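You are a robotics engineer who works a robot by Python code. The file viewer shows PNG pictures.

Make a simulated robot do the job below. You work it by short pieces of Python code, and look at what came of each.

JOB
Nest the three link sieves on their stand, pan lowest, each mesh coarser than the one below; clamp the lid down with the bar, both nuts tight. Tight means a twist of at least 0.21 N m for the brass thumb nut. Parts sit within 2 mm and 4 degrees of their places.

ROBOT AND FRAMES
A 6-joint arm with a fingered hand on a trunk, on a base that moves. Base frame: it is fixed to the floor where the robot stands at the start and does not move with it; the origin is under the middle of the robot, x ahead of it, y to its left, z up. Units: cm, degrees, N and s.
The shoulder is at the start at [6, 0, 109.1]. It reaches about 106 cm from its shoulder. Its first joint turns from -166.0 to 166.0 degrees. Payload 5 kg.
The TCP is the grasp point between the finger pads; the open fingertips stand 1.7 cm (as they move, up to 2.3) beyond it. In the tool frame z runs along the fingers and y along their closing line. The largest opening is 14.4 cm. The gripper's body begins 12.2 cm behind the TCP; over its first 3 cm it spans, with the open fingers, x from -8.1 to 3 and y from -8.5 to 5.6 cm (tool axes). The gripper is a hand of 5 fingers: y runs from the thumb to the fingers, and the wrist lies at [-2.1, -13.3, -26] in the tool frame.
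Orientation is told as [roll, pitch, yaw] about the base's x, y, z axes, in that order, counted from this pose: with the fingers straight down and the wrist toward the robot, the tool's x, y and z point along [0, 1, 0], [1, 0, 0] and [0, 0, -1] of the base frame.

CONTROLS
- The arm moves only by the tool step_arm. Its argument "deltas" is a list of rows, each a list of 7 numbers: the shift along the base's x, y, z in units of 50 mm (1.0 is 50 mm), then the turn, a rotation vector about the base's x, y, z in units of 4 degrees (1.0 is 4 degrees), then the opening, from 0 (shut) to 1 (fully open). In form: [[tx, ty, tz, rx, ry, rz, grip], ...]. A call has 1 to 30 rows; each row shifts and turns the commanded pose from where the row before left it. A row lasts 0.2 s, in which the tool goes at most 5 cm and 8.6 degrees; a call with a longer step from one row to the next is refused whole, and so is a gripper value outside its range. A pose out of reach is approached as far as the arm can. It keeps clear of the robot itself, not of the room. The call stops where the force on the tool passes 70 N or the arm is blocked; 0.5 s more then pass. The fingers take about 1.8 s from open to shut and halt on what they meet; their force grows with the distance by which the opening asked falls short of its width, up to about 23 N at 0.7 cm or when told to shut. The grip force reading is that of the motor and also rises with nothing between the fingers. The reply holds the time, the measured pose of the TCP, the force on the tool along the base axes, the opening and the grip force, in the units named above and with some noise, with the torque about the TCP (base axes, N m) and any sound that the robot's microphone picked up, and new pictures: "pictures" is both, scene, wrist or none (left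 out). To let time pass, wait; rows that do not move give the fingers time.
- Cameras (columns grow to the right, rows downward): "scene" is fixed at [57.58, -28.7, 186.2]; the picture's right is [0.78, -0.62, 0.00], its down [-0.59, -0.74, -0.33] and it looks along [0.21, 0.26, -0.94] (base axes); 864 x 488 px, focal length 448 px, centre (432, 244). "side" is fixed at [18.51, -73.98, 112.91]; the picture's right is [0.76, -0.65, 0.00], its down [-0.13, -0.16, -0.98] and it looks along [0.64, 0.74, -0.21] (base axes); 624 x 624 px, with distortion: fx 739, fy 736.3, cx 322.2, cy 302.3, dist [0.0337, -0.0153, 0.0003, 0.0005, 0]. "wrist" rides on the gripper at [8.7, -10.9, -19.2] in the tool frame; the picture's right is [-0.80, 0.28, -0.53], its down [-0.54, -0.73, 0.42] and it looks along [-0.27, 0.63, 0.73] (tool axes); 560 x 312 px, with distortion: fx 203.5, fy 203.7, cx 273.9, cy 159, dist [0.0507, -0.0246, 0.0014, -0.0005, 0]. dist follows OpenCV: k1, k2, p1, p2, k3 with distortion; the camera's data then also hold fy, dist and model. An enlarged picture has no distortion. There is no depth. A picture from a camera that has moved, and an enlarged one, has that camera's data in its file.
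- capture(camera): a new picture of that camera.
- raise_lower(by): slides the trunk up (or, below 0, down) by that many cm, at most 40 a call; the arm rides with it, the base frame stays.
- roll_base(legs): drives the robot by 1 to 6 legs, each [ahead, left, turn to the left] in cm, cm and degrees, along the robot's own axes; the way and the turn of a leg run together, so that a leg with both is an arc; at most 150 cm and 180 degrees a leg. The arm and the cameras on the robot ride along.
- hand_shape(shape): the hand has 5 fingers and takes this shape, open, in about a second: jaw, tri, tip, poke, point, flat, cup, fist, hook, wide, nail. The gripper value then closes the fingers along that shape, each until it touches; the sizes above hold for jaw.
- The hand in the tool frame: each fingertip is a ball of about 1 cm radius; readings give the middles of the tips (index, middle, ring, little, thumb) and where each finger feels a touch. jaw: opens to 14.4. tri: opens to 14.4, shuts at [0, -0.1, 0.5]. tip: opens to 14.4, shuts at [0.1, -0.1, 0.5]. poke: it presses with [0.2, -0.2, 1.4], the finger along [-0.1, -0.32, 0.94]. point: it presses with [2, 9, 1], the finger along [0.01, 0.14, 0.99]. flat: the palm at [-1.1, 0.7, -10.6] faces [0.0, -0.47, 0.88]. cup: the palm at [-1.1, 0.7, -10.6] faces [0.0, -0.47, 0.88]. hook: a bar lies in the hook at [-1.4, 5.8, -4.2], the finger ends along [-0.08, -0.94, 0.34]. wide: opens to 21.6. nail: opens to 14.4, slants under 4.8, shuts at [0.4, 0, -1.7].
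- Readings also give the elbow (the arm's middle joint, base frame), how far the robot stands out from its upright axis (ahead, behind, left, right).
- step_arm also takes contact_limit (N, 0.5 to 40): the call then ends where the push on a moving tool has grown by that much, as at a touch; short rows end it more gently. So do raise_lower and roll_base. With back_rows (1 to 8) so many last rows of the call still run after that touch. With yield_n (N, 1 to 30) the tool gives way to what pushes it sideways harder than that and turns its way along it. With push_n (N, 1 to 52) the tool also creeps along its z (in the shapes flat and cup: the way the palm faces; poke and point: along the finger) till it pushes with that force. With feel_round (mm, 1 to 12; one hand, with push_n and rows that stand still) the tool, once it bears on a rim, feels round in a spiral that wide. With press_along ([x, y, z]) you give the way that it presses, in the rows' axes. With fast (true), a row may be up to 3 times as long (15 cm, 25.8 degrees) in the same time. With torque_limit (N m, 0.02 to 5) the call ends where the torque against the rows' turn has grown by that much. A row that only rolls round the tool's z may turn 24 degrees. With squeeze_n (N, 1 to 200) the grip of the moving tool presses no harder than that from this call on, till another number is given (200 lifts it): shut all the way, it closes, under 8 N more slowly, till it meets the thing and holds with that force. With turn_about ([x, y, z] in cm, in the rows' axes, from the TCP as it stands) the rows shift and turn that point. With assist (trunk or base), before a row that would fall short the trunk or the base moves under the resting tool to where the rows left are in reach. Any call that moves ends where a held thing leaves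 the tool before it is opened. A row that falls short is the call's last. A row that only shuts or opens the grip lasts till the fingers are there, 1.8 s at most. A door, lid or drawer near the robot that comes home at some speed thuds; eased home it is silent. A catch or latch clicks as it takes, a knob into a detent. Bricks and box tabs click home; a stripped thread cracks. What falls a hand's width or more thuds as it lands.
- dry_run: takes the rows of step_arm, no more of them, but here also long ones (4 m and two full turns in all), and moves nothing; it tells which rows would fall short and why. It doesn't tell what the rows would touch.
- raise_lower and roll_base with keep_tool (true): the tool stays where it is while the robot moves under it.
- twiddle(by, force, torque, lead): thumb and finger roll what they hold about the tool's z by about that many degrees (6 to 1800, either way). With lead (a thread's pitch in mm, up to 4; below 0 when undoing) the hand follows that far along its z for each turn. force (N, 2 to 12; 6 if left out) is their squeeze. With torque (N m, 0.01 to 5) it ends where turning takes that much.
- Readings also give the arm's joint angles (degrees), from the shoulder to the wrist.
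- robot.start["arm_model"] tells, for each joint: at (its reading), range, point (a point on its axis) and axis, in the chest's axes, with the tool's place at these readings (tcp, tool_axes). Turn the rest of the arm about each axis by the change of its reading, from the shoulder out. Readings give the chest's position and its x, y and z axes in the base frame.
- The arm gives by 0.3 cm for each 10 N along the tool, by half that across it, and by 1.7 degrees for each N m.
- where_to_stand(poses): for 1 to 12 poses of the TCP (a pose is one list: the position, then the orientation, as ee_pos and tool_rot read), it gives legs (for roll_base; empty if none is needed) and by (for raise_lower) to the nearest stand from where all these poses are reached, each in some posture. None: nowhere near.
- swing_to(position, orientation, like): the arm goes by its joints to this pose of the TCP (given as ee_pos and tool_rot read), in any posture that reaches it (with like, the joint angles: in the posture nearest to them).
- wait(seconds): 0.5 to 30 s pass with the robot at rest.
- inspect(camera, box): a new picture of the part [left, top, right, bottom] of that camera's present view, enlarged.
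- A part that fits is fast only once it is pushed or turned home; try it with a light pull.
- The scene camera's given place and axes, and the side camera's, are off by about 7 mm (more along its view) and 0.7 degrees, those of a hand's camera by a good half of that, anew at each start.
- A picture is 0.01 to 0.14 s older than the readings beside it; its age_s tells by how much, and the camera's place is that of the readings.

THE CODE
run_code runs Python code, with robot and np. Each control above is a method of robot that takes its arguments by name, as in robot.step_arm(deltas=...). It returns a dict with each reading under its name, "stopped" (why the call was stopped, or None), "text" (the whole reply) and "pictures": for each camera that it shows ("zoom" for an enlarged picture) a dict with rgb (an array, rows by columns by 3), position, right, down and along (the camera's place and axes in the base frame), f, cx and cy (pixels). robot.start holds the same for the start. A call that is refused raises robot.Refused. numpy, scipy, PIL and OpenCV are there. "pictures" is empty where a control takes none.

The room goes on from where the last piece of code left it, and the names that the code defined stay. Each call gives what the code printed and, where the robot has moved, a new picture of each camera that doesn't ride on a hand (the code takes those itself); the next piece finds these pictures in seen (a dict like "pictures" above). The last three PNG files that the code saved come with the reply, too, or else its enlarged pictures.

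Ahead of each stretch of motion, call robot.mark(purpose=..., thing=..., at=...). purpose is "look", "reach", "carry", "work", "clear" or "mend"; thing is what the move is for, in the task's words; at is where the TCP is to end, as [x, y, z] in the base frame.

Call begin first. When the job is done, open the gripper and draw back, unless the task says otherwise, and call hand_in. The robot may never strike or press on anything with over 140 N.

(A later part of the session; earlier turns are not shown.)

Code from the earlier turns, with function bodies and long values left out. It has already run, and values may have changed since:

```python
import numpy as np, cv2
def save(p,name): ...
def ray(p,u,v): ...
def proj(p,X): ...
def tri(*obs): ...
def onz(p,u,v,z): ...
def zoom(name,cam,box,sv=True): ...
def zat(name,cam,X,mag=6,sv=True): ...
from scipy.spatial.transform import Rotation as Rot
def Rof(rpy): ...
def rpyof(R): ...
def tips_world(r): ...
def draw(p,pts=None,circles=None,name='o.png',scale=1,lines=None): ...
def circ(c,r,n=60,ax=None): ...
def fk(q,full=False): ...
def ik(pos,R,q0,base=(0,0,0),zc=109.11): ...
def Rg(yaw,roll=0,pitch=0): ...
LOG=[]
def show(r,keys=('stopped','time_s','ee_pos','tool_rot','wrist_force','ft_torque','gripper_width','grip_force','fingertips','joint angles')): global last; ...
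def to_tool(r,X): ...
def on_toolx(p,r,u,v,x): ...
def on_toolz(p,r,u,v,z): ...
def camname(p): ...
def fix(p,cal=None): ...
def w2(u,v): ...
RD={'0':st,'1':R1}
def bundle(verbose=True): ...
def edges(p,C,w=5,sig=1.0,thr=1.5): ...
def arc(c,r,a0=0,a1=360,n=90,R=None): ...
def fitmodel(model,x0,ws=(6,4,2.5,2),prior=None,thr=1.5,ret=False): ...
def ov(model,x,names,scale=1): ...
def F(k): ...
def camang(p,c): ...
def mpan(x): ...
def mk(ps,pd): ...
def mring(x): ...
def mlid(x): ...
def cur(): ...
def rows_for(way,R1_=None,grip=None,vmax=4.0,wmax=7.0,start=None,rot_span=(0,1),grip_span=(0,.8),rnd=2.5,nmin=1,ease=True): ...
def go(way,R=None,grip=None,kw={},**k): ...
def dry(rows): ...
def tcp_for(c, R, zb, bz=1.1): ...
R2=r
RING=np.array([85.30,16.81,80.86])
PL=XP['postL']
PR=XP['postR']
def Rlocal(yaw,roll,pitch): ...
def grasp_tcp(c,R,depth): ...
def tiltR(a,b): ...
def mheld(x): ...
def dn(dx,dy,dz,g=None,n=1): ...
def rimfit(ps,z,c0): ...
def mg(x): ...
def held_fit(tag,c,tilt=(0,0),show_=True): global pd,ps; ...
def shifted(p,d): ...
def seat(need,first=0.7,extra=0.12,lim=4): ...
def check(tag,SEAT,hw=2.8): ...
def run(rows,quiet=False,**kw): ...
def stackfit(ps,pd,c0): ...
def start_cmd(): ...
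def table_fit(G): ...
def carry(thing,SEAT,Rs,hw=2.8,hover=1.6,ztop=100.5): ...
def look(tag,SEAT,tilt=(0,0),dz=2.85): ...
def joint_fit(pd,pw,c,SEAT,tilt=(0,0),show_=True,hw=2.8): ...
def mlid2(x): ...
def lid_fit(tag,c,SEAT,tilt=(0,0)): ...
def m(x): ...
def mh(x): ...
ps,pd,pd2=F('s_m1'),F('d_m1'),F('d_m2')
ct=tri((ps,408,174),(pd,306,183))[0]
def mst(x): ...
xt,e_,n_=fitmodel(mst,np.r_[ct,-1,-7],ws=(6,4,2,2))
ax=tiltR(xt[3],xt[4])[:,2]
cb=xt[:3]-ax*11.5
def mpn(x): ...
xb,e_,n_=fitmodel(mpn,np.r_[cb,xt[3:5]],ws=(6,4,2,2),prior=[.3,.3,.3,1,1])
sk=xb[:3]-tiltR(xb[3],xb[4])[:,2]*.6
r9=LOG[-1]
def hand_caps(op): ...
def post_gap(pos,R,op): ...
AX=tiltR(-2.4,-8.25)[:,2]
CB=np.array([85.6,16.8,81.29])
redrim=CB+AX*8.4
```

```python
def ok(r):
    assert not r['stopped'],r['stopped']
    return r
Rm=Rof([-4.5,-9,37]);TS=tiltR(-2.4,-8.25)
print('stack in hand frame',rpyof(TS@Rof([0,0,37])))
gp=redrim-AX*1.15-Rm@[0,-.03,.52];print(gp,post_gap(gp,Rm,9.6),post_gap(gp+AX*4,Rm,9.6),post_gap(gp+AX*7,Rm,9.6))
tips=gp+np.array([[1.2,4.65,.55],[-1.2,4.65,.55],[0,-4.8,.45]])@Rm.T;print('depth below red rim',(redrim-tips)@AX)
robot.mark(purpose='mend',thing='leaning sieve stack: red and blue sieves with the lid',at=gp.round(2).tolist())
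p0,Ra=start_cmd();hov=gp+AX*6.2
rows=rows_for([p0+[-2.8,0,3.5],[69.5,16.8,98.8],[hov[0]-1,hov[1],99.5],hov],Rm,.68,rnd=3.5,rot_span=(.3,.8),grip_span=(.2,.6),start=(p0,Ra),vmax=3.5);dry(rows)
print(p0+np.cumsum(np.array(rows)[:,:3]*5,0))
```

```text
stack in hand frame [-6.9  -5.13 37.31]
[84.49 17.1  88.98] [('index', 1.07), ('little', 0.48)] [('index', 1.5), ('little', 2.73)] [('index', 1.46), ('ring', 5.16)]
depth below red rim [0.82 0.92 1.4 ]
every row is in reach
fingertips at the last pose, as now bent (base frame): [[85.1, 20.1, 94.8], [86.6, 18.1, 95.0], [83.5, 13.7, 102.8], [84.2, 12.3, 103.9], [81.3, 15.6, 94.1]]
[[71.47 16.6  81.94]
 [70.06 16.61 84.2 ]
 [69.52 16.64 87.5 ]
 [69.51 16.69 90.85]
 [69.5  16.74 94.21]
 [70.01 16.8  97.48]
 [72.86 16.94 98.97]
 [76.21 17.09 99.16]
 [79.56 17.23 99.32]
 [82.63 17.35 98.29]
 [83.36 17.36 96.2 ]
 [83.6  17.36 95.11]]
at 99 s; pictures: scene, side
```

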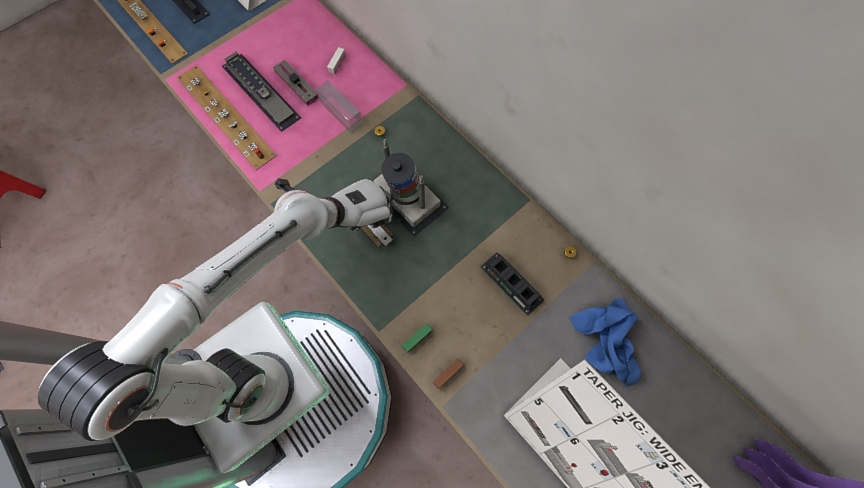

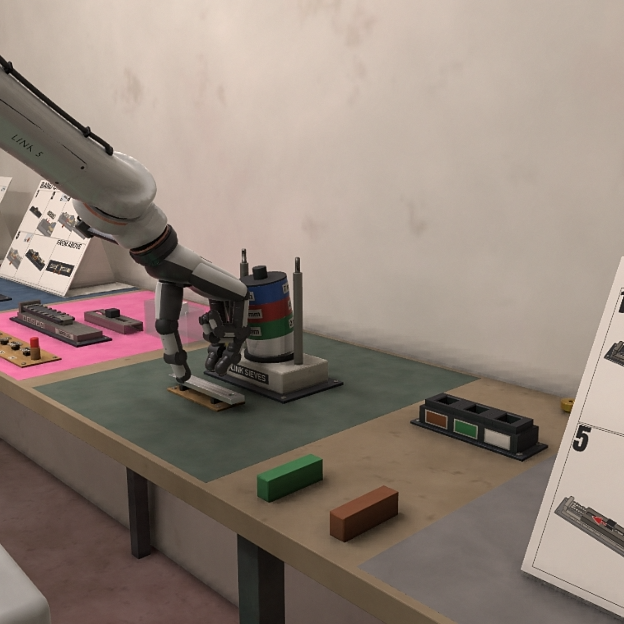

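```python
def hand_caps(op):
    t=(op-7.2)/2.6
    L=lambda a,b:np.array(a)+(np.array(b)-np.array(a))*t
    ch={'index':[L([1.2,4.65,.55],[1.25,6,.6]),L([1.35,6,-1.6],[1.35,6.8,-1.6]),L([1.5,5.9,-5.5],[1.5,6.6,-5.6]),[1.6,3.2,-11.5]],
        'middle':[L([-1.2,4.65,.55],[-1.25,6,.55]),L([-1.3,6.7,-1],[-1.3,7.46,-1.2]),L([-1.3,7.8,-4.8],[-1.3,8.45,-5.1]),[-1.2,4.2,-11.3]],
        'ring':[[-3.5,-1.2,-7.9],[-3.7,-.6,-5.6],[-3.9,3.4,-5.2],[-4,3.8,-11.3]],'little':[[-5.2,-1.4,-8.8],[-5.6,-1.1,-6.8],[-6.4,1.9,-6.4],[-6.9,2.8,-11.3]],
        'thumb':[L([0,-4.8,.45],[0,-6.1,.45]),L([.2,-5.45,-2.45],[.2,-6.7,-2.5]),L([.45,-5.3,-7.15],[.45,-6.1,-7.2]),[1.4,-5.2,-12.5]]}
    out=[]
    for k,c in ch.items():
        rr=[1.1,1.35,1.45,1.9] if k=='thumb' else [1.0,1.15,1.15,1.2]
        for i in range(3):
            for s in np.linspace(0,1,7): out.append((k,np.array(c[i])*(1-s)+np.array(c[i+1])*s,rr[i]*(1-s)+rr[i+1]*s))
    for xx in np.linspace(-6.6,1.2,9):
        for yy in np.linspace(-8,3,12):
            zu=np.interp(yy,[-8,-5.4,-4.6,-3.4,-1.4,1.2,3.4],[-14.1,-13.6,-13.3,-12.6,-11.7,-10.9,-10.4])
            out.append(('palm',np.array([xx,yy,zu-1.65]),1.5))
    return out
print('green as set',post_gap(np.array([85.4,16.75,85.5]),Rof([0,0,40]),9.7),'red as set',post_gap(np.array([85.25,16.9,88.0]),Rof([0,0,40]),9.7))
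for yaw in (38,42,46,50):
    sr,sp,_=rpyof(TS@Rof([0,0,yaw]))
    for roll in (-4,-2,0):
      for dp in (-3,):
        R=Rof([roll,sp+dp,yaw]);pos=redrim-AX*1.15-R@[0,-.03,.52]
        print(yaw,roll,round(sr,1),round(sp+dp,1),post_gap(pos,R,9.6),post_gap(pos+AX*5,R,9.6),post_gap(pos+AX*7,R,9.6))
```

```text
green as set [('index', 1.97), ('little', 0.83)] red as set [('index', 2.1), ('little', 1.05)]
38 -4 -7.0 -8.0 [('index', 1.03), ('little', -0.07)] [('index', 1.4), ('ring', 3.33)] [('index', 1.39), ('ring', 4.96)]
38 -2 -7.0 -8.0 [('index', 1.31), ('little', -0.21)] [('index', 1.4), ('ring', 3.11)] [('index', 1.4), ('ring', 4.75)]
38 0 -7.0 -8.0 [('index', 1.6), ('little', -0.37)] [('index', 1.4), ('ring', 2.89)] [('index', 1.4), ('ring', 4.54)]
42 -4 -7.3 -7.5 [('index', 0.72), ('little', 0.19)] [('index', 1.0), ('ring', 3.37)] [('index', 0.99), ('ring', 4.98)]
42 -2 -7.3 -7.5 [('index', 1.01), ('little', 0.07)] [('index', 1.0), ('ring', 3.16)] [('index', 0.99), ('ring', 4.78)]
42 0 -7.3 -7.5 [('index', 1.29), ('little', -0.02)] [('index', 1.0), ('ring', 2.95)] [('index', 1.0), ('ring', 4.58)]
46 -4 -7.6 -7.0 [('index', 0.42), ('little', 0.51)] [('index', 0.59), ('ring', 3.44)] [('index', 0.57), ('ring', 5.03)]
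46 -2 -7.6 -7.0 [('index', 0.7), ('little', 0.43)] [('index', 0.6), ('ring', 3.24)] [('index', 0.59), ('ring', 4.84)]
46 0 -7.6 -7.0 [('index', 0.97), ('little', 0.39)] [('index', 0.59), ('ring', 3.05)] [('index', 0.59), ('ring', 4.65)]
50 -4 -7.9 -6.5 [('index', 0.12), ('little', 0.88)] [('index', 0.17), ('ring', 3.54)] [('index', 0.16), ('thumb', 4.68)]
50 -2 -7.9 -6.5 [('index', 0.37), ('little', 0.84)] [('index', 0.18), ('ring', 3.37)] [('index', 0.18), ('thumb', 4.68)]
50 0 -7.9 -6.5 [('index', 0.61), ('little', 0.83)] [('index', 0.18), ('ring', 3.19)] [('index', 0.18), ('thumb', 4.67)]
at 99 s; pictures: none, as the robot has not moved
```

```python
Rm=Rof([-2.5,-6.5,46]);Rh=Rof([-2.5,-7,41])
gp=redrim-AX*1.05-Rm@[0,-.03,.52];print(gp,post_gap(gp,Rm,9.2))
tips=gp+np.array([[1.2,4.65,.55],[-1.2,4.65,.55],[0,-4.8,.45]])@Rm.T;print('depth below red rim',(redrim-tips)@AX)
p0,Ra=start_cmd();hov=gp+AX*6.0;print(post_gap(hov,Rh,9.4))
rows=rows_for([p0+[-2.8,0,3.5],[69.5,16.8,99.3],[hov[0]-.8,hov[1],100.2],hov+[-.4,0,3]],Rh,.66,rnd=3.5,rot_span=(.35,.85),grip_span=(.25,.65),start=(p0,Ra),vmax=3.5)
rows+=rows_for([hov],None,.66,start=(hov+[-.4,0,3],Rh),vmax=1.2)
t=robot.dry_run(deltas=rows)['text'];print(t);assert 'every row is in reach' in t
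r=ok(run(rows));print(r['fingertips'])
zat('d_m3','side',RING+[0,0,13],5)
p=fix(zoom('w_m3','wrist',[180,120,360,290],False));draw(p,None,[circ(xt[:3],4,60,AX)],'o3.png',2)
```

```text
[84.51 17.1  89.08] [('index', 0.63), ('little', 0.53)]
depth below red rim [0.77 0.99 1.18]
[('index', 1.1), ('ring', 4.09)]
every row is in reach
fingertips at the last pose, as now bent (base frame): [[85.0, 20.2, 94.6], [86.6, 18.3, 94.7], [84.2, 13.7, 102.7], [85.0, 12.3, 103.7], [81.5, 15.4, 94.1]]
{'stopped': None, 'time_s': 102.8, 'ee_pos': [83.6, 17.24, 94.98], 'tool_rot': [-2.6, -7.1, 41.2], 'wrist_force': [0.7, 0.3, -0.5], 'ft_torque': [-0.05, -0.02, -0.01], 'gripper_width': 9.64, 'grip_force': 0.1}
  >> ["joints allow a turn about the tool's z of: [20.0, -90.0]"]
   err [-0.23 -0.1  -0.01]
[[1.23, 5.75, 0.57], [-1.19, 5.78, 0.65], [-3.63, -0.98, -7.77], [-5.14, -1.08, -8.69], [-0.05, -5.8, 0.48]]
at 103 s; pictures: scene, side, d_m3.png, o3.png
```

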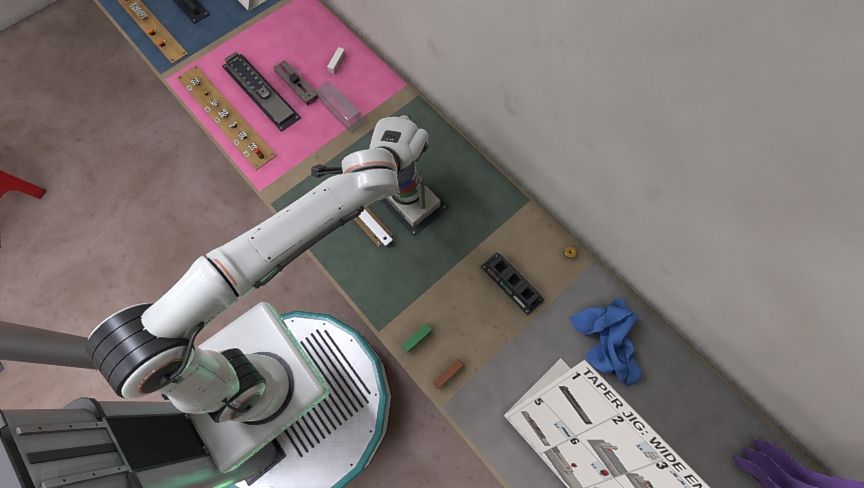

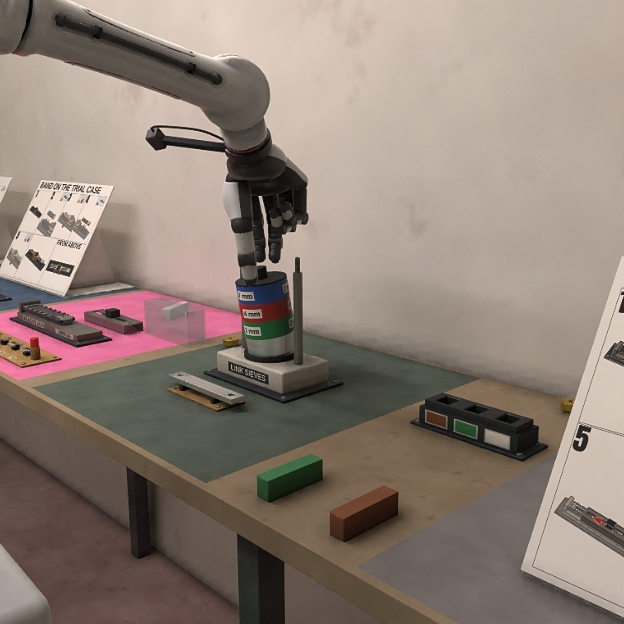

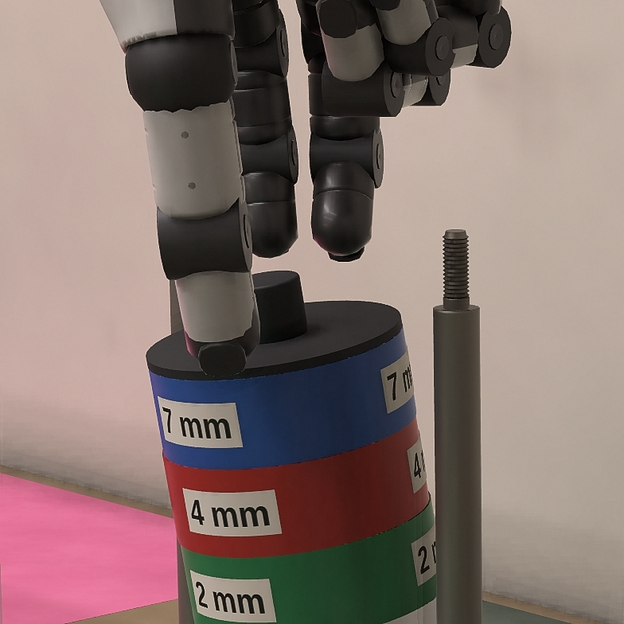

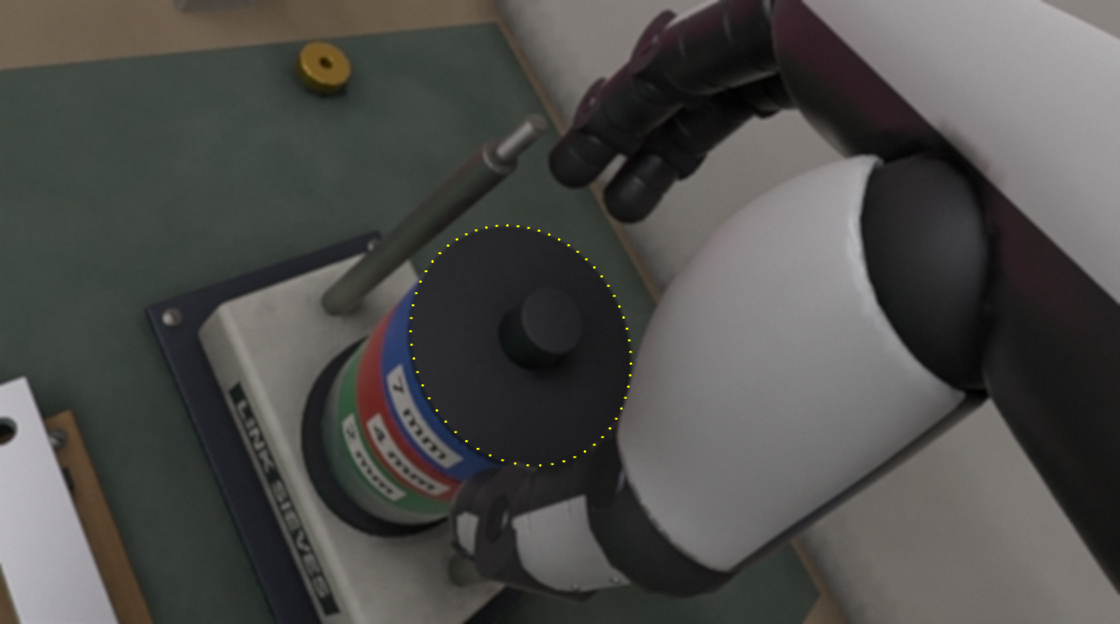

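```python
r=ok(go([gp],Rm,vmax=.8,rot_span=(.3,.9),start=start_cmd(),kw=dict(contact_limit=3)))
r=run([[0,0,0,0,0,0,0.0]]*2,squeeze_n=16);print(r['fingertips'])
RD['m']=r
zat('d_m4','side',RING+[0,0,10],5)
zoom('w_m4','wrist',[190,130,350,280])
```

```text
{'stopped': None, 'time_s': 105.7, 'ee_pos': [84.66, 17.17, 89.12], 'tool_rot': [-2.7, -6.5, 46.0], 'wrist_force': [-0.3, -0.5, 0.2], 'ft_torque': [0.0, -0.01, -0.01], 'gripper_width': 9.65, 'grip_force': 0.1}
  >> ["joints allow a turn about the tool's z of: [20.0, -80.0]"]
   err [-0.05  0.02  0.05]
{'stopped': None, 'time_s': 107.4, 'ee_pos': [84.68, 17.11, 89.04], 'tool_rot': [-2.7, -6.5, 46.0], 'wrist_force': [0.2, -0.7, 0.2], 'ft_torque': [0.01, 0.0, -0.02], 'gripper_width': 6.89, 'grip_force': 16.1}
  >> ['mean force: [-0.11, 0.03, -0.04]', 'touch: [[1.03, 3.57, 0.5], [-0.99, 3.48, 0.46], -, -, [0.06, -4.14, 0.46]]', "joints allow a turn about the tool's z of: [20.0, -80.0]"]
   err [-0.03 -0.04 -0.03]
[[1.25, 4.25, 0.59], [-1.2, 4.13, 0.48], [-3.59, -0.98, -8.54], [-5.09, -1.12, -9.25], [-0.01, -4.85, 0.45]]
at 107 s; pictures: scene, side, d_m4.png, w_m4.png
```

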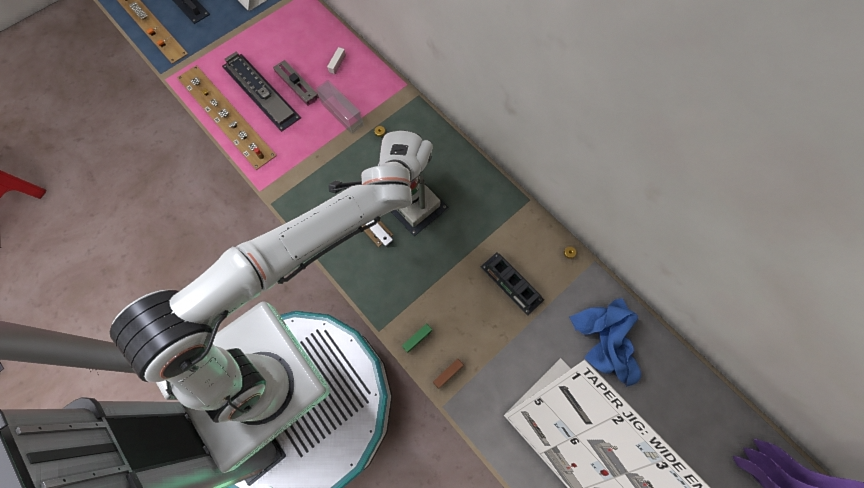

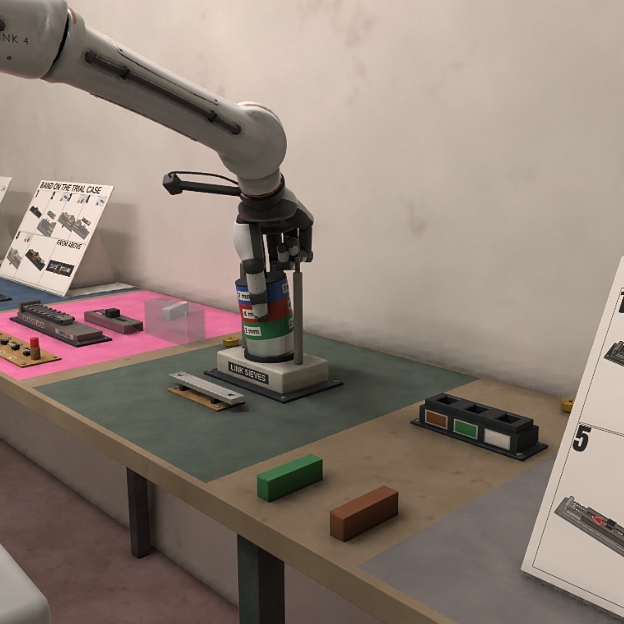

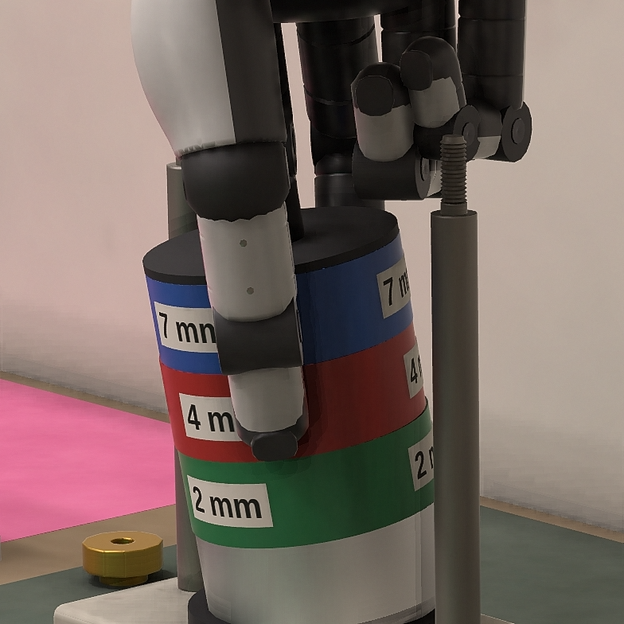

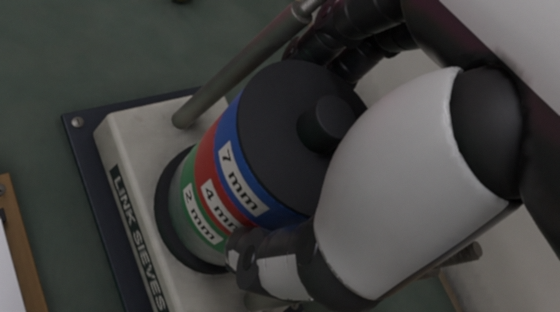

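```python
p0,Ra=cur();HELD3=(redrim-p0)@Ra;AX3=AX@Ra;print(HELD3,AX3)
Rlev=Rot.from_euler('z',-4,degrees=True).as_matrix()@TS.T@Ra;print(rpyof(Rlev),Rlev@AX3)
PARK=np.array([78.0,-3.0,79.55]);tgt=PARK-Rlev@HELD3
robot.mark(purpose='mend',thing='red and blue sieves with the lid, set aside',at=tgt.round(2).tolist())
p0,Ra=start_cmd();a1=p0+AX*1.6;top=np.array([85.1,16.9,100.3])
rows=rows_for([a1],None,0.0,start=(p0,Ra),vmax=.6)
rows2=rows_for([[85.0,17.0,94],top],Rlev,0.0,start=(a1,Ra),vmax=2.2,rot_span=(.05,.9),wmax=3)
pp,RR=a1.copy(),Ra.copy()
for w in rows2:
    pp=pp+np.array(w[:3])*5;RR=Rot.from_rotvec(np.radians(np.array(w[3:6])*4)).as_matrix()@RR;print(pp,post_gap(pp,RR,7.0))
rows3=rows_for([top+[-.5,-1.5,1.5],[tgt[0]+.5,tgt[1]+1.5,101.5],tgt+[0,0,12],tgt+[0,0,1.0]],None,0.0,start=(top,Rlev),vmax=3.6,rnd=4)
print(top+np.cumsum(np.array(rows3)[:,:3]*5,0),len(rows),len(rows2),len(rows3))
t=robot.dry_run(deltas=(rows+rows2+rows3)[:30])['text'];assert 'every row is in reach' in t,t
r=ok(run(rows+rows2))
zat('d_m5','side',RING+[0,0,12],3.6)
```

```text
[ 0.21 -0.1  -0.58] [ 0.09  0.04 -1.  ]
[ 4.9  -2.45 41.41] [ 0. -0.  1.]
[84.5  17.15 91.39] [('index', 0.82), ('little', 1.36)]
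[84.77 17.07 92.86] [('index', 1.29), ('ring', 2.46)]
[84.97 17.   94.71] [('index', 1.65), ('thumb', 3.52)]
[85.04 16.96 96.57] [('index', 2.08), ('thumb', 3.8)]
[85.07 16.93 98.44] [('index', 2.61), ('thumb', 4.04)]
[85.09 16.91 99.68] [('index', 3.36), ('thumb', 4.5)]
[ 85.1  16.9 100.3] [('index', 3.81), ('thumb', 4.79)]
[[ 84.79  15.97 101.18]
 [ 83.95  13.54 101.7 ]
 [ 82.86  10.42 101.71]
 [ 81.78   7.3  101.66]
 [ 80.69   4.17 101.6 ]
 [ 79.6    1.06 101.42]
 [ 78.74  -1.43  99.6 ]
 [ 78.46  -2.25  96.44]
 [ 78.32  -2.69  93.17]
 [ 78.23  -2.95  89.88]
 [ 78.2   -3.03  86.57]
 [ 78.2   -3.03  83.26]
 [ 78.2   -3.03  81.06]
 [ 78.2   -3.03  79.96]] 3 7 14
{'stopped': None, 'time_s': 109.9, 'ee_pos': [84.84, 16.89, 100.37], 'tool_rot': [5.2, -2.5, 41.6], 'wrist_force': [-1.0, -0.2, -1.8], 'ft_torque': [-0.03, -0.03, -0.04], 'gripper_width': 6.66, 'grip_force': 16.3}
  >> ['touch: [[0.91, 3.61, 0.53], [-0.98, 3.48, 0.61], -, -, [-0.01, -4.28, 0.43]]', "joints allow a turn about the tool's z of: [130.0, -70.0]"]
   err [-0.38 -0.04  0.08]
at 110 s; pictures: scene, side, d_m5.png
```

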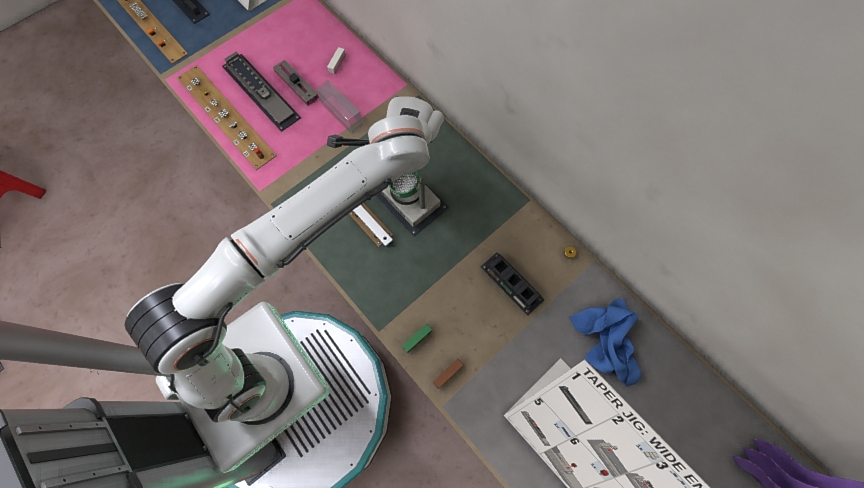

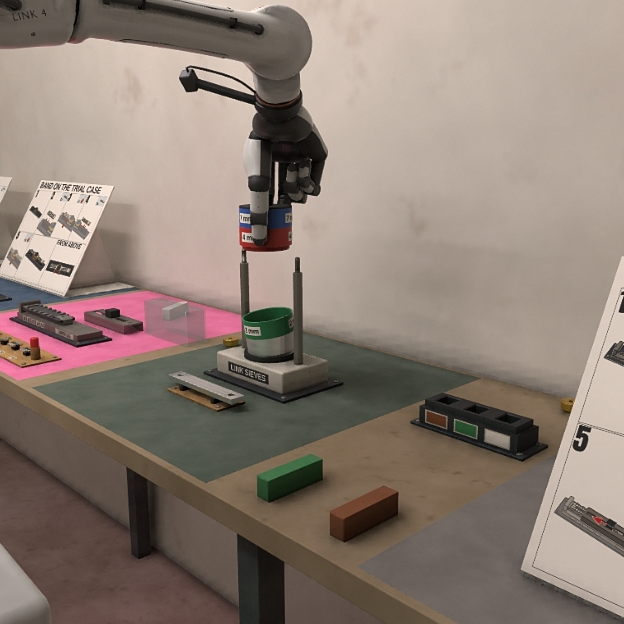

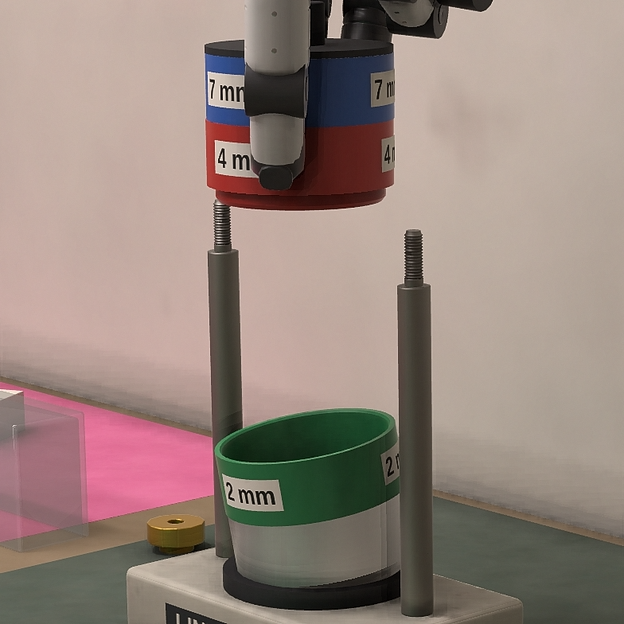

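```python
r=ok(run(rows3))
r=run(dn(0,0,-1.3,n=5),contact_limit=5)
zat('d_m6','side',PARK+[0,0,0],5)
ps,pd=fix(zat('s_m7','scene',RING+[0,0,4],6,False)),fix(zat('d_m7','side',RING+[0,0,3],6,False))
def mpg(x):
    c=x[:3];R=tiltR(x[3],x[4]);a=camang(pd,c);ax=R[:,2]
    return [(ps,arc(c+ax*5.6,4.0,-20,270,100,R)),(ps,arc(c+ax*5.6,3.78,-20,270,100,R)),(pd,arc(c+ax*5.6,4.0,a+120,a+410,100,R)),(pd,arc(c+ax*2.8,4.0,a-80,a+55,50,R)),(pd,arc(c,4.0,a-75,a+55,50,R))]
xb,e_,n_=fitmodel(mpg,np.r_[CB,-2.4,-8.3],ws=(5,3,2,2));print(xb,e_,xb[:3]-RING);ov(mpg,xb,['o1.png','o2.png'])
```

```text
{'stopped': None, 'time_s': 113.1, 'ee_pos': [78.06, -3.03, 79.83], 'tool_rot': [5.3, -2.5, 41.6], 'wrist_force': [0.9, -0.1, -1.7], 'ft_torque': [-0.01, 0.0, 0.01], 'gripper_width': 6.67, 'grip_force': 15.9}
  >> ['touch: [[0.99, 3.65, 0.55], [-0.99, 3.49, 0.59], -, -, [0.02, -4.29, 0.5]]', "joints allow a turn about the tool's z of: [40.0, -70.0]"]
   err [-0.26 -0.03 -0.12]
{'stopped': "stopped in row 5: the force on the tool changed by as much as was asked; the commanded pose now lies on the row's line, as far along as the tool got", 'time_s': 114.8, 'ee_pos': [78.24, -3.14, 79.1], 'tool_rot': [5.3, -2.6, 41.5], 'wrist_force': [1.6, 1.0, -1.0], 'ft_torque': [0.04, -0.04, -0.04], 'gripper_width': 6.67, 'grip_force': 16.3}
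  >> ['touch: [[1.02, 3.63, 0.51], [-1.01, 3.49, 0.61], -, -, [0.01, -4.14, 0.59]]', "joints allow a turn about the tool's z of: [40.0, -70.0]", "stopped in row 5: the force on the tool changed by as much as was asked; the commanded pose now lies on the row's line, as far along as the tool got"]
[85.54 16.74 81.27 -3.01 -7.86] 0.24 [ 0.24 -0.07  0.41]
at 115 s; pictures: scene, side, d_m6.png, o1.png, o2.png
```

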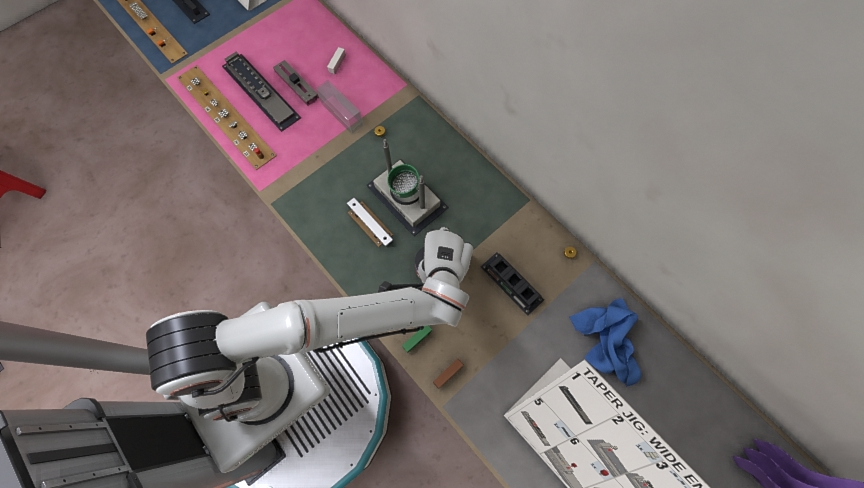

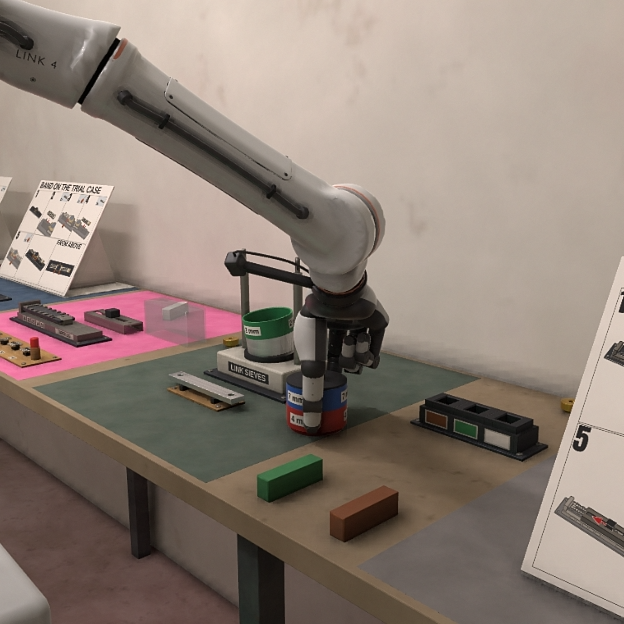

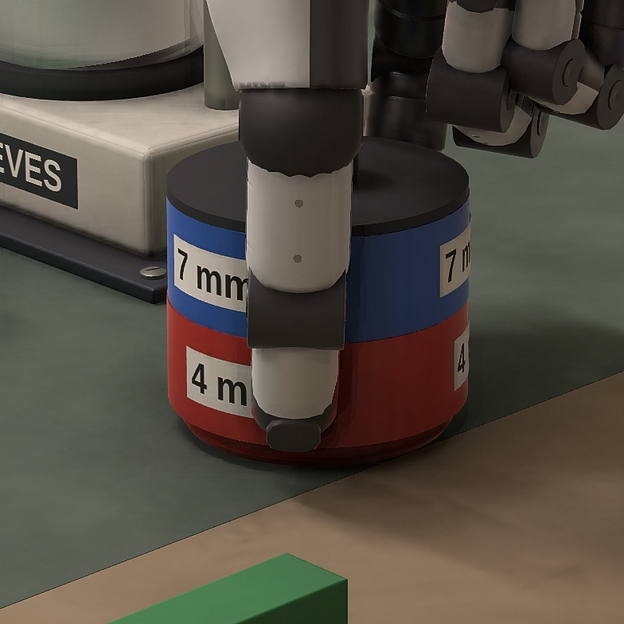

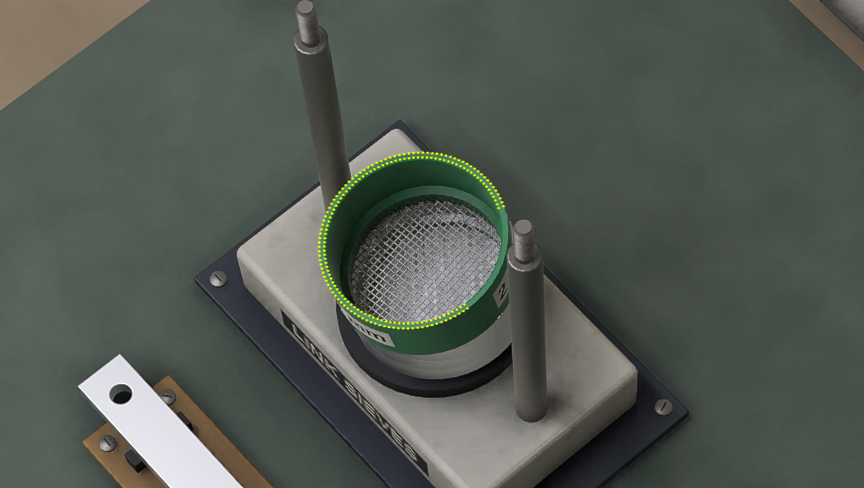

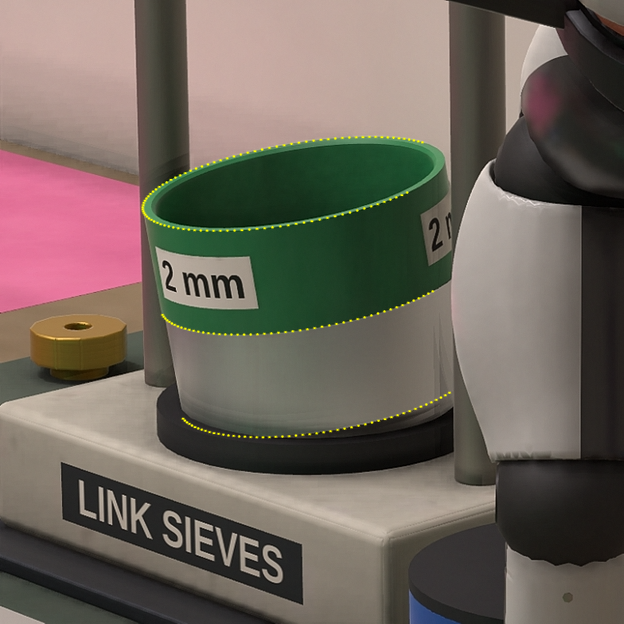

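```python
TS=tiltR(xb[3],xb[4]);AX=TS[:,2];panrim=xb[:3]+AX*2.8
TIPS=np.array([[1.2,4.65,.55],[-1.2,4.65,.55],[0,-4.8,.45]])
def pan_plan(roll,pitch,yaw,yaw2,frac,depth=.6):
    R=Rof([roll,pitch,yaw]);t=TIPS@R.T@AX;dd=depth+t.max()-(R@[0,-.03,.52])@AX
    pos=panrim-AX*dd-R@[0,-.03,.52];dep=(panrim-pos-TIPS@R.T)@AX
    H=(panrim-pos)@R
    R2=Rot.from_euler('z',yaw2-yaw,degrees=True).as_matrix()@tiltR(-xb[3]*frac,-xb[4]*frac)@R
    pos2=RING+[0,0,2.8]-R2@H
    return R,pos,R2,pos2,dep
for roll,pitch,yaw,yaw2 in [(-7,0,36,44),(-7,2,35,44),(-8,2,33,44),(-6,3,36,44),(-7,1,35,47),(-8,0,34,47),(-8,-2,36,47)]:
    for frac in (.7,1):
        R,pos,R2,pos2,dep=pan_plan(roll,pitch,yaw,yaw2,frac)
        print(roll,pitch,yaw,yaw2,frac,pos,dep,post_gap(pos,R,9.3),'end',rpyof(R2).round(1),pos2,post_gap(pos2,R2,9.3))
```

```text
-7 0 36 44 0.7 [85.28 16.9  83.52] [1.45 1.46 0.6 ] [('index', 0.52), ('palm', 0.33)] end [-2.1  3.2 44.1] [85.37 16.85 83.13] [('index', 0.99), ('palm', 0.28)]
-7 0 36 44 1 [85.28 16.9  83.52] [1.45 1.46 0.6 ] [('index', 0.52), ('palm', 0.33)] end [ 0.1  4.6 44.3] [85.35 16.86 83.13] [('index', 1.37), ('palm', 0.35)]
-7 2 35 44 0.7 [85.32 16.9  83.35] [1.8 1.8 0.6] [('index', 0.55), ('palm', 0.39)] end [-2.1  5.3 44.3] [85.4  16.87 82.95] [('index', 0.96), ('palm', 0.55)]
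-7 2 35 44 1 [85.32 16.9  83.35] [1.8 1.8 0.6] [('index', 0.55), ('palm', 0.39)] end [ 0.   6.7 44.5] [85.36 16.87 82.95] [('index', 1.37), ('palm', 0.65)]
-8 2 33 44 0.7 [85.32 16.91 83.32] [1.86 1.82 0.6 ] [('index', 0.49), ('palm', 0.5)] end [-3.2  5.5 44.3] [85.39 16.88 82.93] [('index', 0.73), ('palm', 0.64)]
-8 2 33 44 1 [85.32 16.91 83.32] [1.86 1.82 0.6 ] [('index', 0.49), ('palm', 0.5)] end [-1.2  6.9 44.5] [85.36 16.88 82.93] [('index', 1.13), ('palm', 0.79)]
-6 3 36 44 0.7 [85.35 16.9  83.27] [1.92 1.97 0.6 ] [('index', 0.71), ('palm', 0.38)] end [-1.   6.2 44.4] [85.41 16.86 82.88] [('index', 1.2), ('palm', 0.62)]
-6 3 36 44 1 [85.35 16.9  83.27] [1.92 1.97 0.6 ] [('index', 0.71), ('palm', 0.38)] end [ 1.1  7.6 44.7] [85.38 16.87 82.87] [('index', 1.61), ('palm', 0.64)]
-7 1 35 47 0.7 [85.31 16.9  83.43] [1.64 1.64 0.6 ] [('index', 0.55), ('palm', 0.34)] end [-2.1  4.3 47.2] [85.38 16.87 83.03] [('index', 0.75), ('palm', 0.57)]
-7 1 35 47 1 [85.31 16.9  83.43] [1.64 1.64 0.6 ] [('index', 0.55), ('palm', 0.34)] end [ 0.   5.7 47.4] [85.36 16.87 83.03] [('index', 1.12), ('palm', 0.66)]
-8 0 34 47 0.7 [85.28 16.91 83.5 ] [1.52 1.47 0.6 ] [('index', 0.41), ('palm', 0.39)] end [-3.2  3.4 47.1] [85.37 16.87 83.11] [('index', 0.56), ('palm', 0.5)]
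-8 0 34 47 1 [85.28 16.91 83.5 ] [1.52 1.47 0.6 ] [('index', 0.41), ('palm', 0.39)] end [-1.1  4.8 47.3] [85.34 16.87 83.1 ] [('index', 0.91), ('palm', 0.63)]
-8 -2 36 47 0.7 [85.24 16.91 83.68] [1.15 1.11 0.6 ] [('index', 0.37), ('palm', 0.27)] end [-3.1  1.2 47. ] [85.35 16.85 83.29] [('index', 0.65), ('palm', 0.3)]
-8 -2 36 47 1 [85.24 16.91 83.68] [1.15 1.11 0.6 ] [('index', 0.37), ('palm', 0.27)] end [-0.9  2.6 47. ] [85.33 16.86 83.29] [('index', 0.99), ('palm', 0.32)]
at 115 s; pictures: none, as the robot has not moved
```

```python
p0,Ra=cur();PARKTCP=p0.copy()
r=ok(run([[0,0,0,0,0,0,.68]]*2));assert r['grip_force']<1 and r['gripper_width']>9
Rp,gp,Rp2,gp2,dep=pan_plan(-7,2,36,45,1.0);hov=gp+AX*5.3
robot.mark(purpose='mend',thing='leaning pan with the green sieve',at=gp.round(2).tolist())
top=np.array([hov[0]+.2,hov[1],99.8])
rows=rows_for([p0+[0,0,9],[p0[0]+1.5,p0[1]+4,100.5],top+[-.3,-1,1],top],Rp,.67,start=(p0,Ra),rnd=4,rot_span=(.3,.9),vmax=3.8)
rows+=rows_for([hov],None,.67,start=(top,Rp),vmax=2.4)
pp,RR=p0.copy(),Ra.copy()
for w in rows:
    pp=pp+np.array(w[:3])*5;RR=Rot.from_rotvec(np.radians(np.array(w[3:6])*4)).as_matrix()@RR;print(pp,post_gap(pp,RR,9.7))
t=robot.dry_run(deltas=rows)['text'];assert 'every row is in reach' in t,t
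```

```text
{'stopped': None, 'time_s': 116.7, 'ee_pos': [78.22, -3.15, 79.13], 'tool_rot': [5.2, -2.4, 41.5], 'wrist_force': [-0.5, 0.3, -0.8], 'ft_torque': [0.03, 0.0, -0.02], 'gripper_width': 9.89, 'grip_force': 0.1}
  >> ['mean force: [0.26, -0.04, -0.04]', "joints allow a turn about the tool's z of: [40.0, -70.0]"]
   err [-0.02 -0.01  0.03]
[78.24 -3.14 80.61] [('index', 19.3), ('index', 6.96)]
[78.24 -3.14 83.62] [('index', 19.3), ('index', 6.96)]
[78.32 -2.93 87.38] [('index', 19.07), ('index', 6.73)]
[78.6  -2.17 91.06] [('index', 18.29), ('index', 5.92)]
[79.03 -1.03 94.63] [('index', 17.26), ('index', 4.98)]
[79.51  0.27 98.12] [('index', 16.4), ('index', 4.48)]
[ 80.42   3.05 100.33] [('index', 14.25), ('index', 3.12)]
[ 81.53   6.63 100.61] [('index', 11.01), ('index', 2.4)]
[ 82.65  10.23 100.68] [('index', 7.87), ('middle', 3.73)]
[ 83.77  13.83 100.73] [('index', 5.28), ('thumb', 6.43)]
[ 84.51  16.22 100.52] [('index', 4.11), ('thumb', 6.03)]
[84.8  17.18 99.8 ] [('index', 3.56), ('thumb', 5.8)]
[84.78 17.18 98.94] [('index', 3.17), ('thumb', 5.48)]
[84.75 17.18 97.21] [('index', 2.87), ('thumb', 5.15)]
[84.71 17.18 95.06] [('index', 2.54), ('ring', 4.8)]
[84.67 17.18 92.91] [('index', 2.5), ('ring', 3.36)]
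[84.64 17.18 90.75] [('index', 1.77), ('little', 1.74)]
[84.61 17.18 89.32] [('index', 1.16), ('little', 1.19)]
[84.6  17.18 88.6 ] [('index', 0.94), ('little', 1.17)]
at 117 s; pictures: scene, side
```

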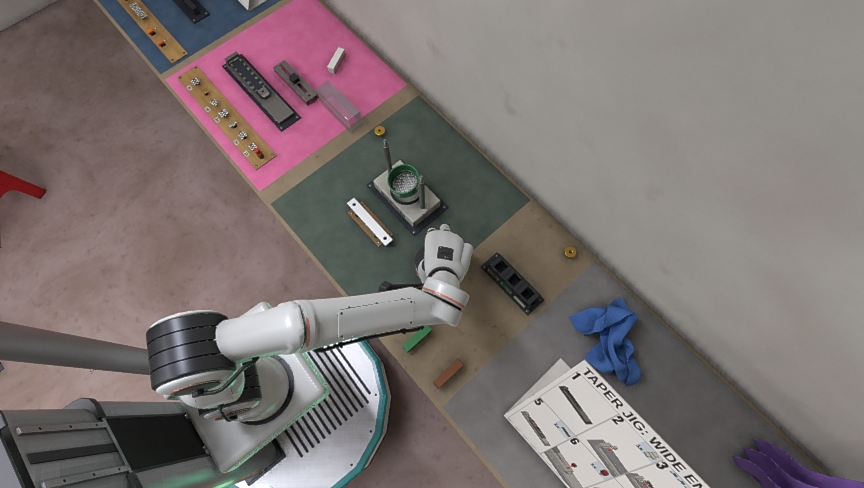

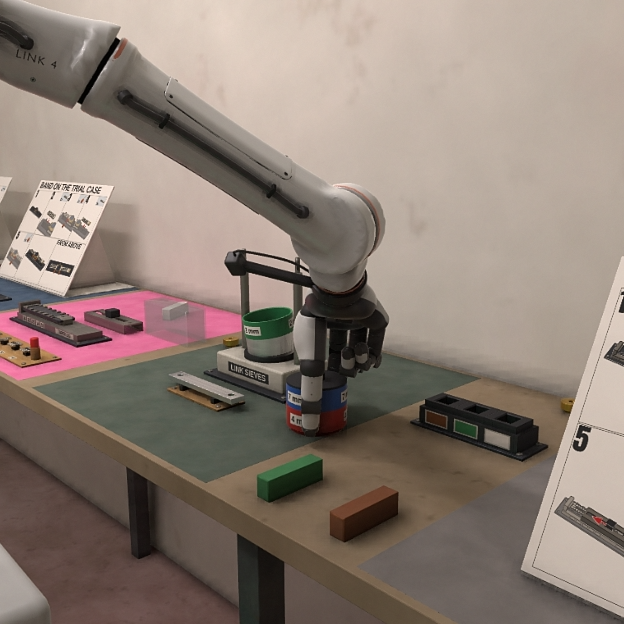

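```python
r=ok(run(rows))
r=ok(go([gp],None,vmax=.8,start=start_cmd(),kw=dict(contact_limit=3)))
r=run([[0,0,0,0,0,0,0.0]]*2,squeeze_n=12);print(r['fingertips'],r['text'].split('touch')[1].split('\n')[0])
def pg_fit(tag,x0):
    global ps,pd
    ps,pd=fix(zat('s_'+tag,'scene',RING+[0,0,4],6,False)),fix(zat('d_'+tag,'side',RING+[0,0,3],6,False))
    def m(x):
        c=x[:3];R=tiltR(x[3],x[4]);a=camang(pd,c);ax=R[:,2];b=camang(ps,c)
        return [(pd,arc(c+ax*5.6,4.0,a+0,a+55,30,R)),(pd,arc(c+ax*5.6,4.0,a+125,a+175,30,R)),(pd,arc(c+ax*5.6,4.0,a+245,a+300,30,R)),(pd,arc(c+ax*2.8,4.0,a+0,a+55,30,R)),(pd,arc(c+ax*2.8,4.0,a-85,a-50,20,R)),(pd,arc(c,4.0,a-75,a+55,50,R)),
                (ps,arc(c,4.0,b+0,b+45,30,R)),(ps,arc(c+ax*2.8,4.0,b+0,b+45,30,R))]
    x,e_,n_=fitmodel(m,x0,ws=(7,4,2,2),prior=[.2,.2,.3,3,3]);print(x,e_,'off ring',x[:3]-RING);ov(m,x,['o1.png','o2.png']);return x
xg=pg_fit('m8',xb)
```

```text
{'stopped': None, 'time_s': 120.9, 'ee_pos': [84.51, 17.35, 88.53], 'tool_rot': [-7.2, 2.1, 35.7], 'wrist_force': [-1.2, -0.3, 1.2], 'ft_torque': [0.0, 0.02, 0.01], 'gripper_width': 9.81, 'grip_force': 0.0}
  >> ["joints allow a turn about the tool's z of: [150.0, -90.0]"]
   err [-0.09  0.17 -0.07]
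{'stopped': None, 'time_s': 123.7, 'ee_pos': [85.19, 16.85, 83.29], 'tool_rot': [-7.1, 2.1, 35.7], 'wrist_force': [-0.3, 0.2, -0.5], 'ft_torque': [0.03, -0.01, -0.01], 'gripper_width': 9.81, 'grip_force': 0.1}
  >> ["joints allow a turn about the tool's z of: [0.0, -100.0]"]
   err [-0.18  0.03 -0.08]
{'stopped': None, 'time_s': 125.4, 'ee_pos': [85.2, 16.85, 83.26], 'tool_rot': [-7.2, 2.1, 35.7], 'wrist_force': [0.5, -0.3, 0.2], 'ft_torque': [0.0, -0.04, 0.03], 'gripper_width': 7.3, 'grip_force': 12.1}
  >> ['mean force: [0.33, 0.14, 0.07]', 'touch: [[1.04, 3.89, 0.68], [-0.99, 3.86, 0.63], -, -, [0.1, -4.18, 0.34]]', "joints allow a turn about the tool's z of: [0.0, -100.0]"]
   err [-0.17  0.03 -0.11]
[[1.19, 4.51, 0.59], [-1.21, 4.61, 0.54], [-3.49, -0.95, -8.44], [-5.2, -1.13, -9.32], [0.01, -4.85, 0.39]] : [[1.04, 3.89, 0.68], [-0.99, 3.86, 0.63], -, -, [0.1, -4.18, 0.34]]
[85.53 16.74 81.29 -3.05 -7.91] 0.25 off ring [ 0.23 -0.07  0.43]
at 125 s; pictures: scene, side, o1.png, o2.png
```

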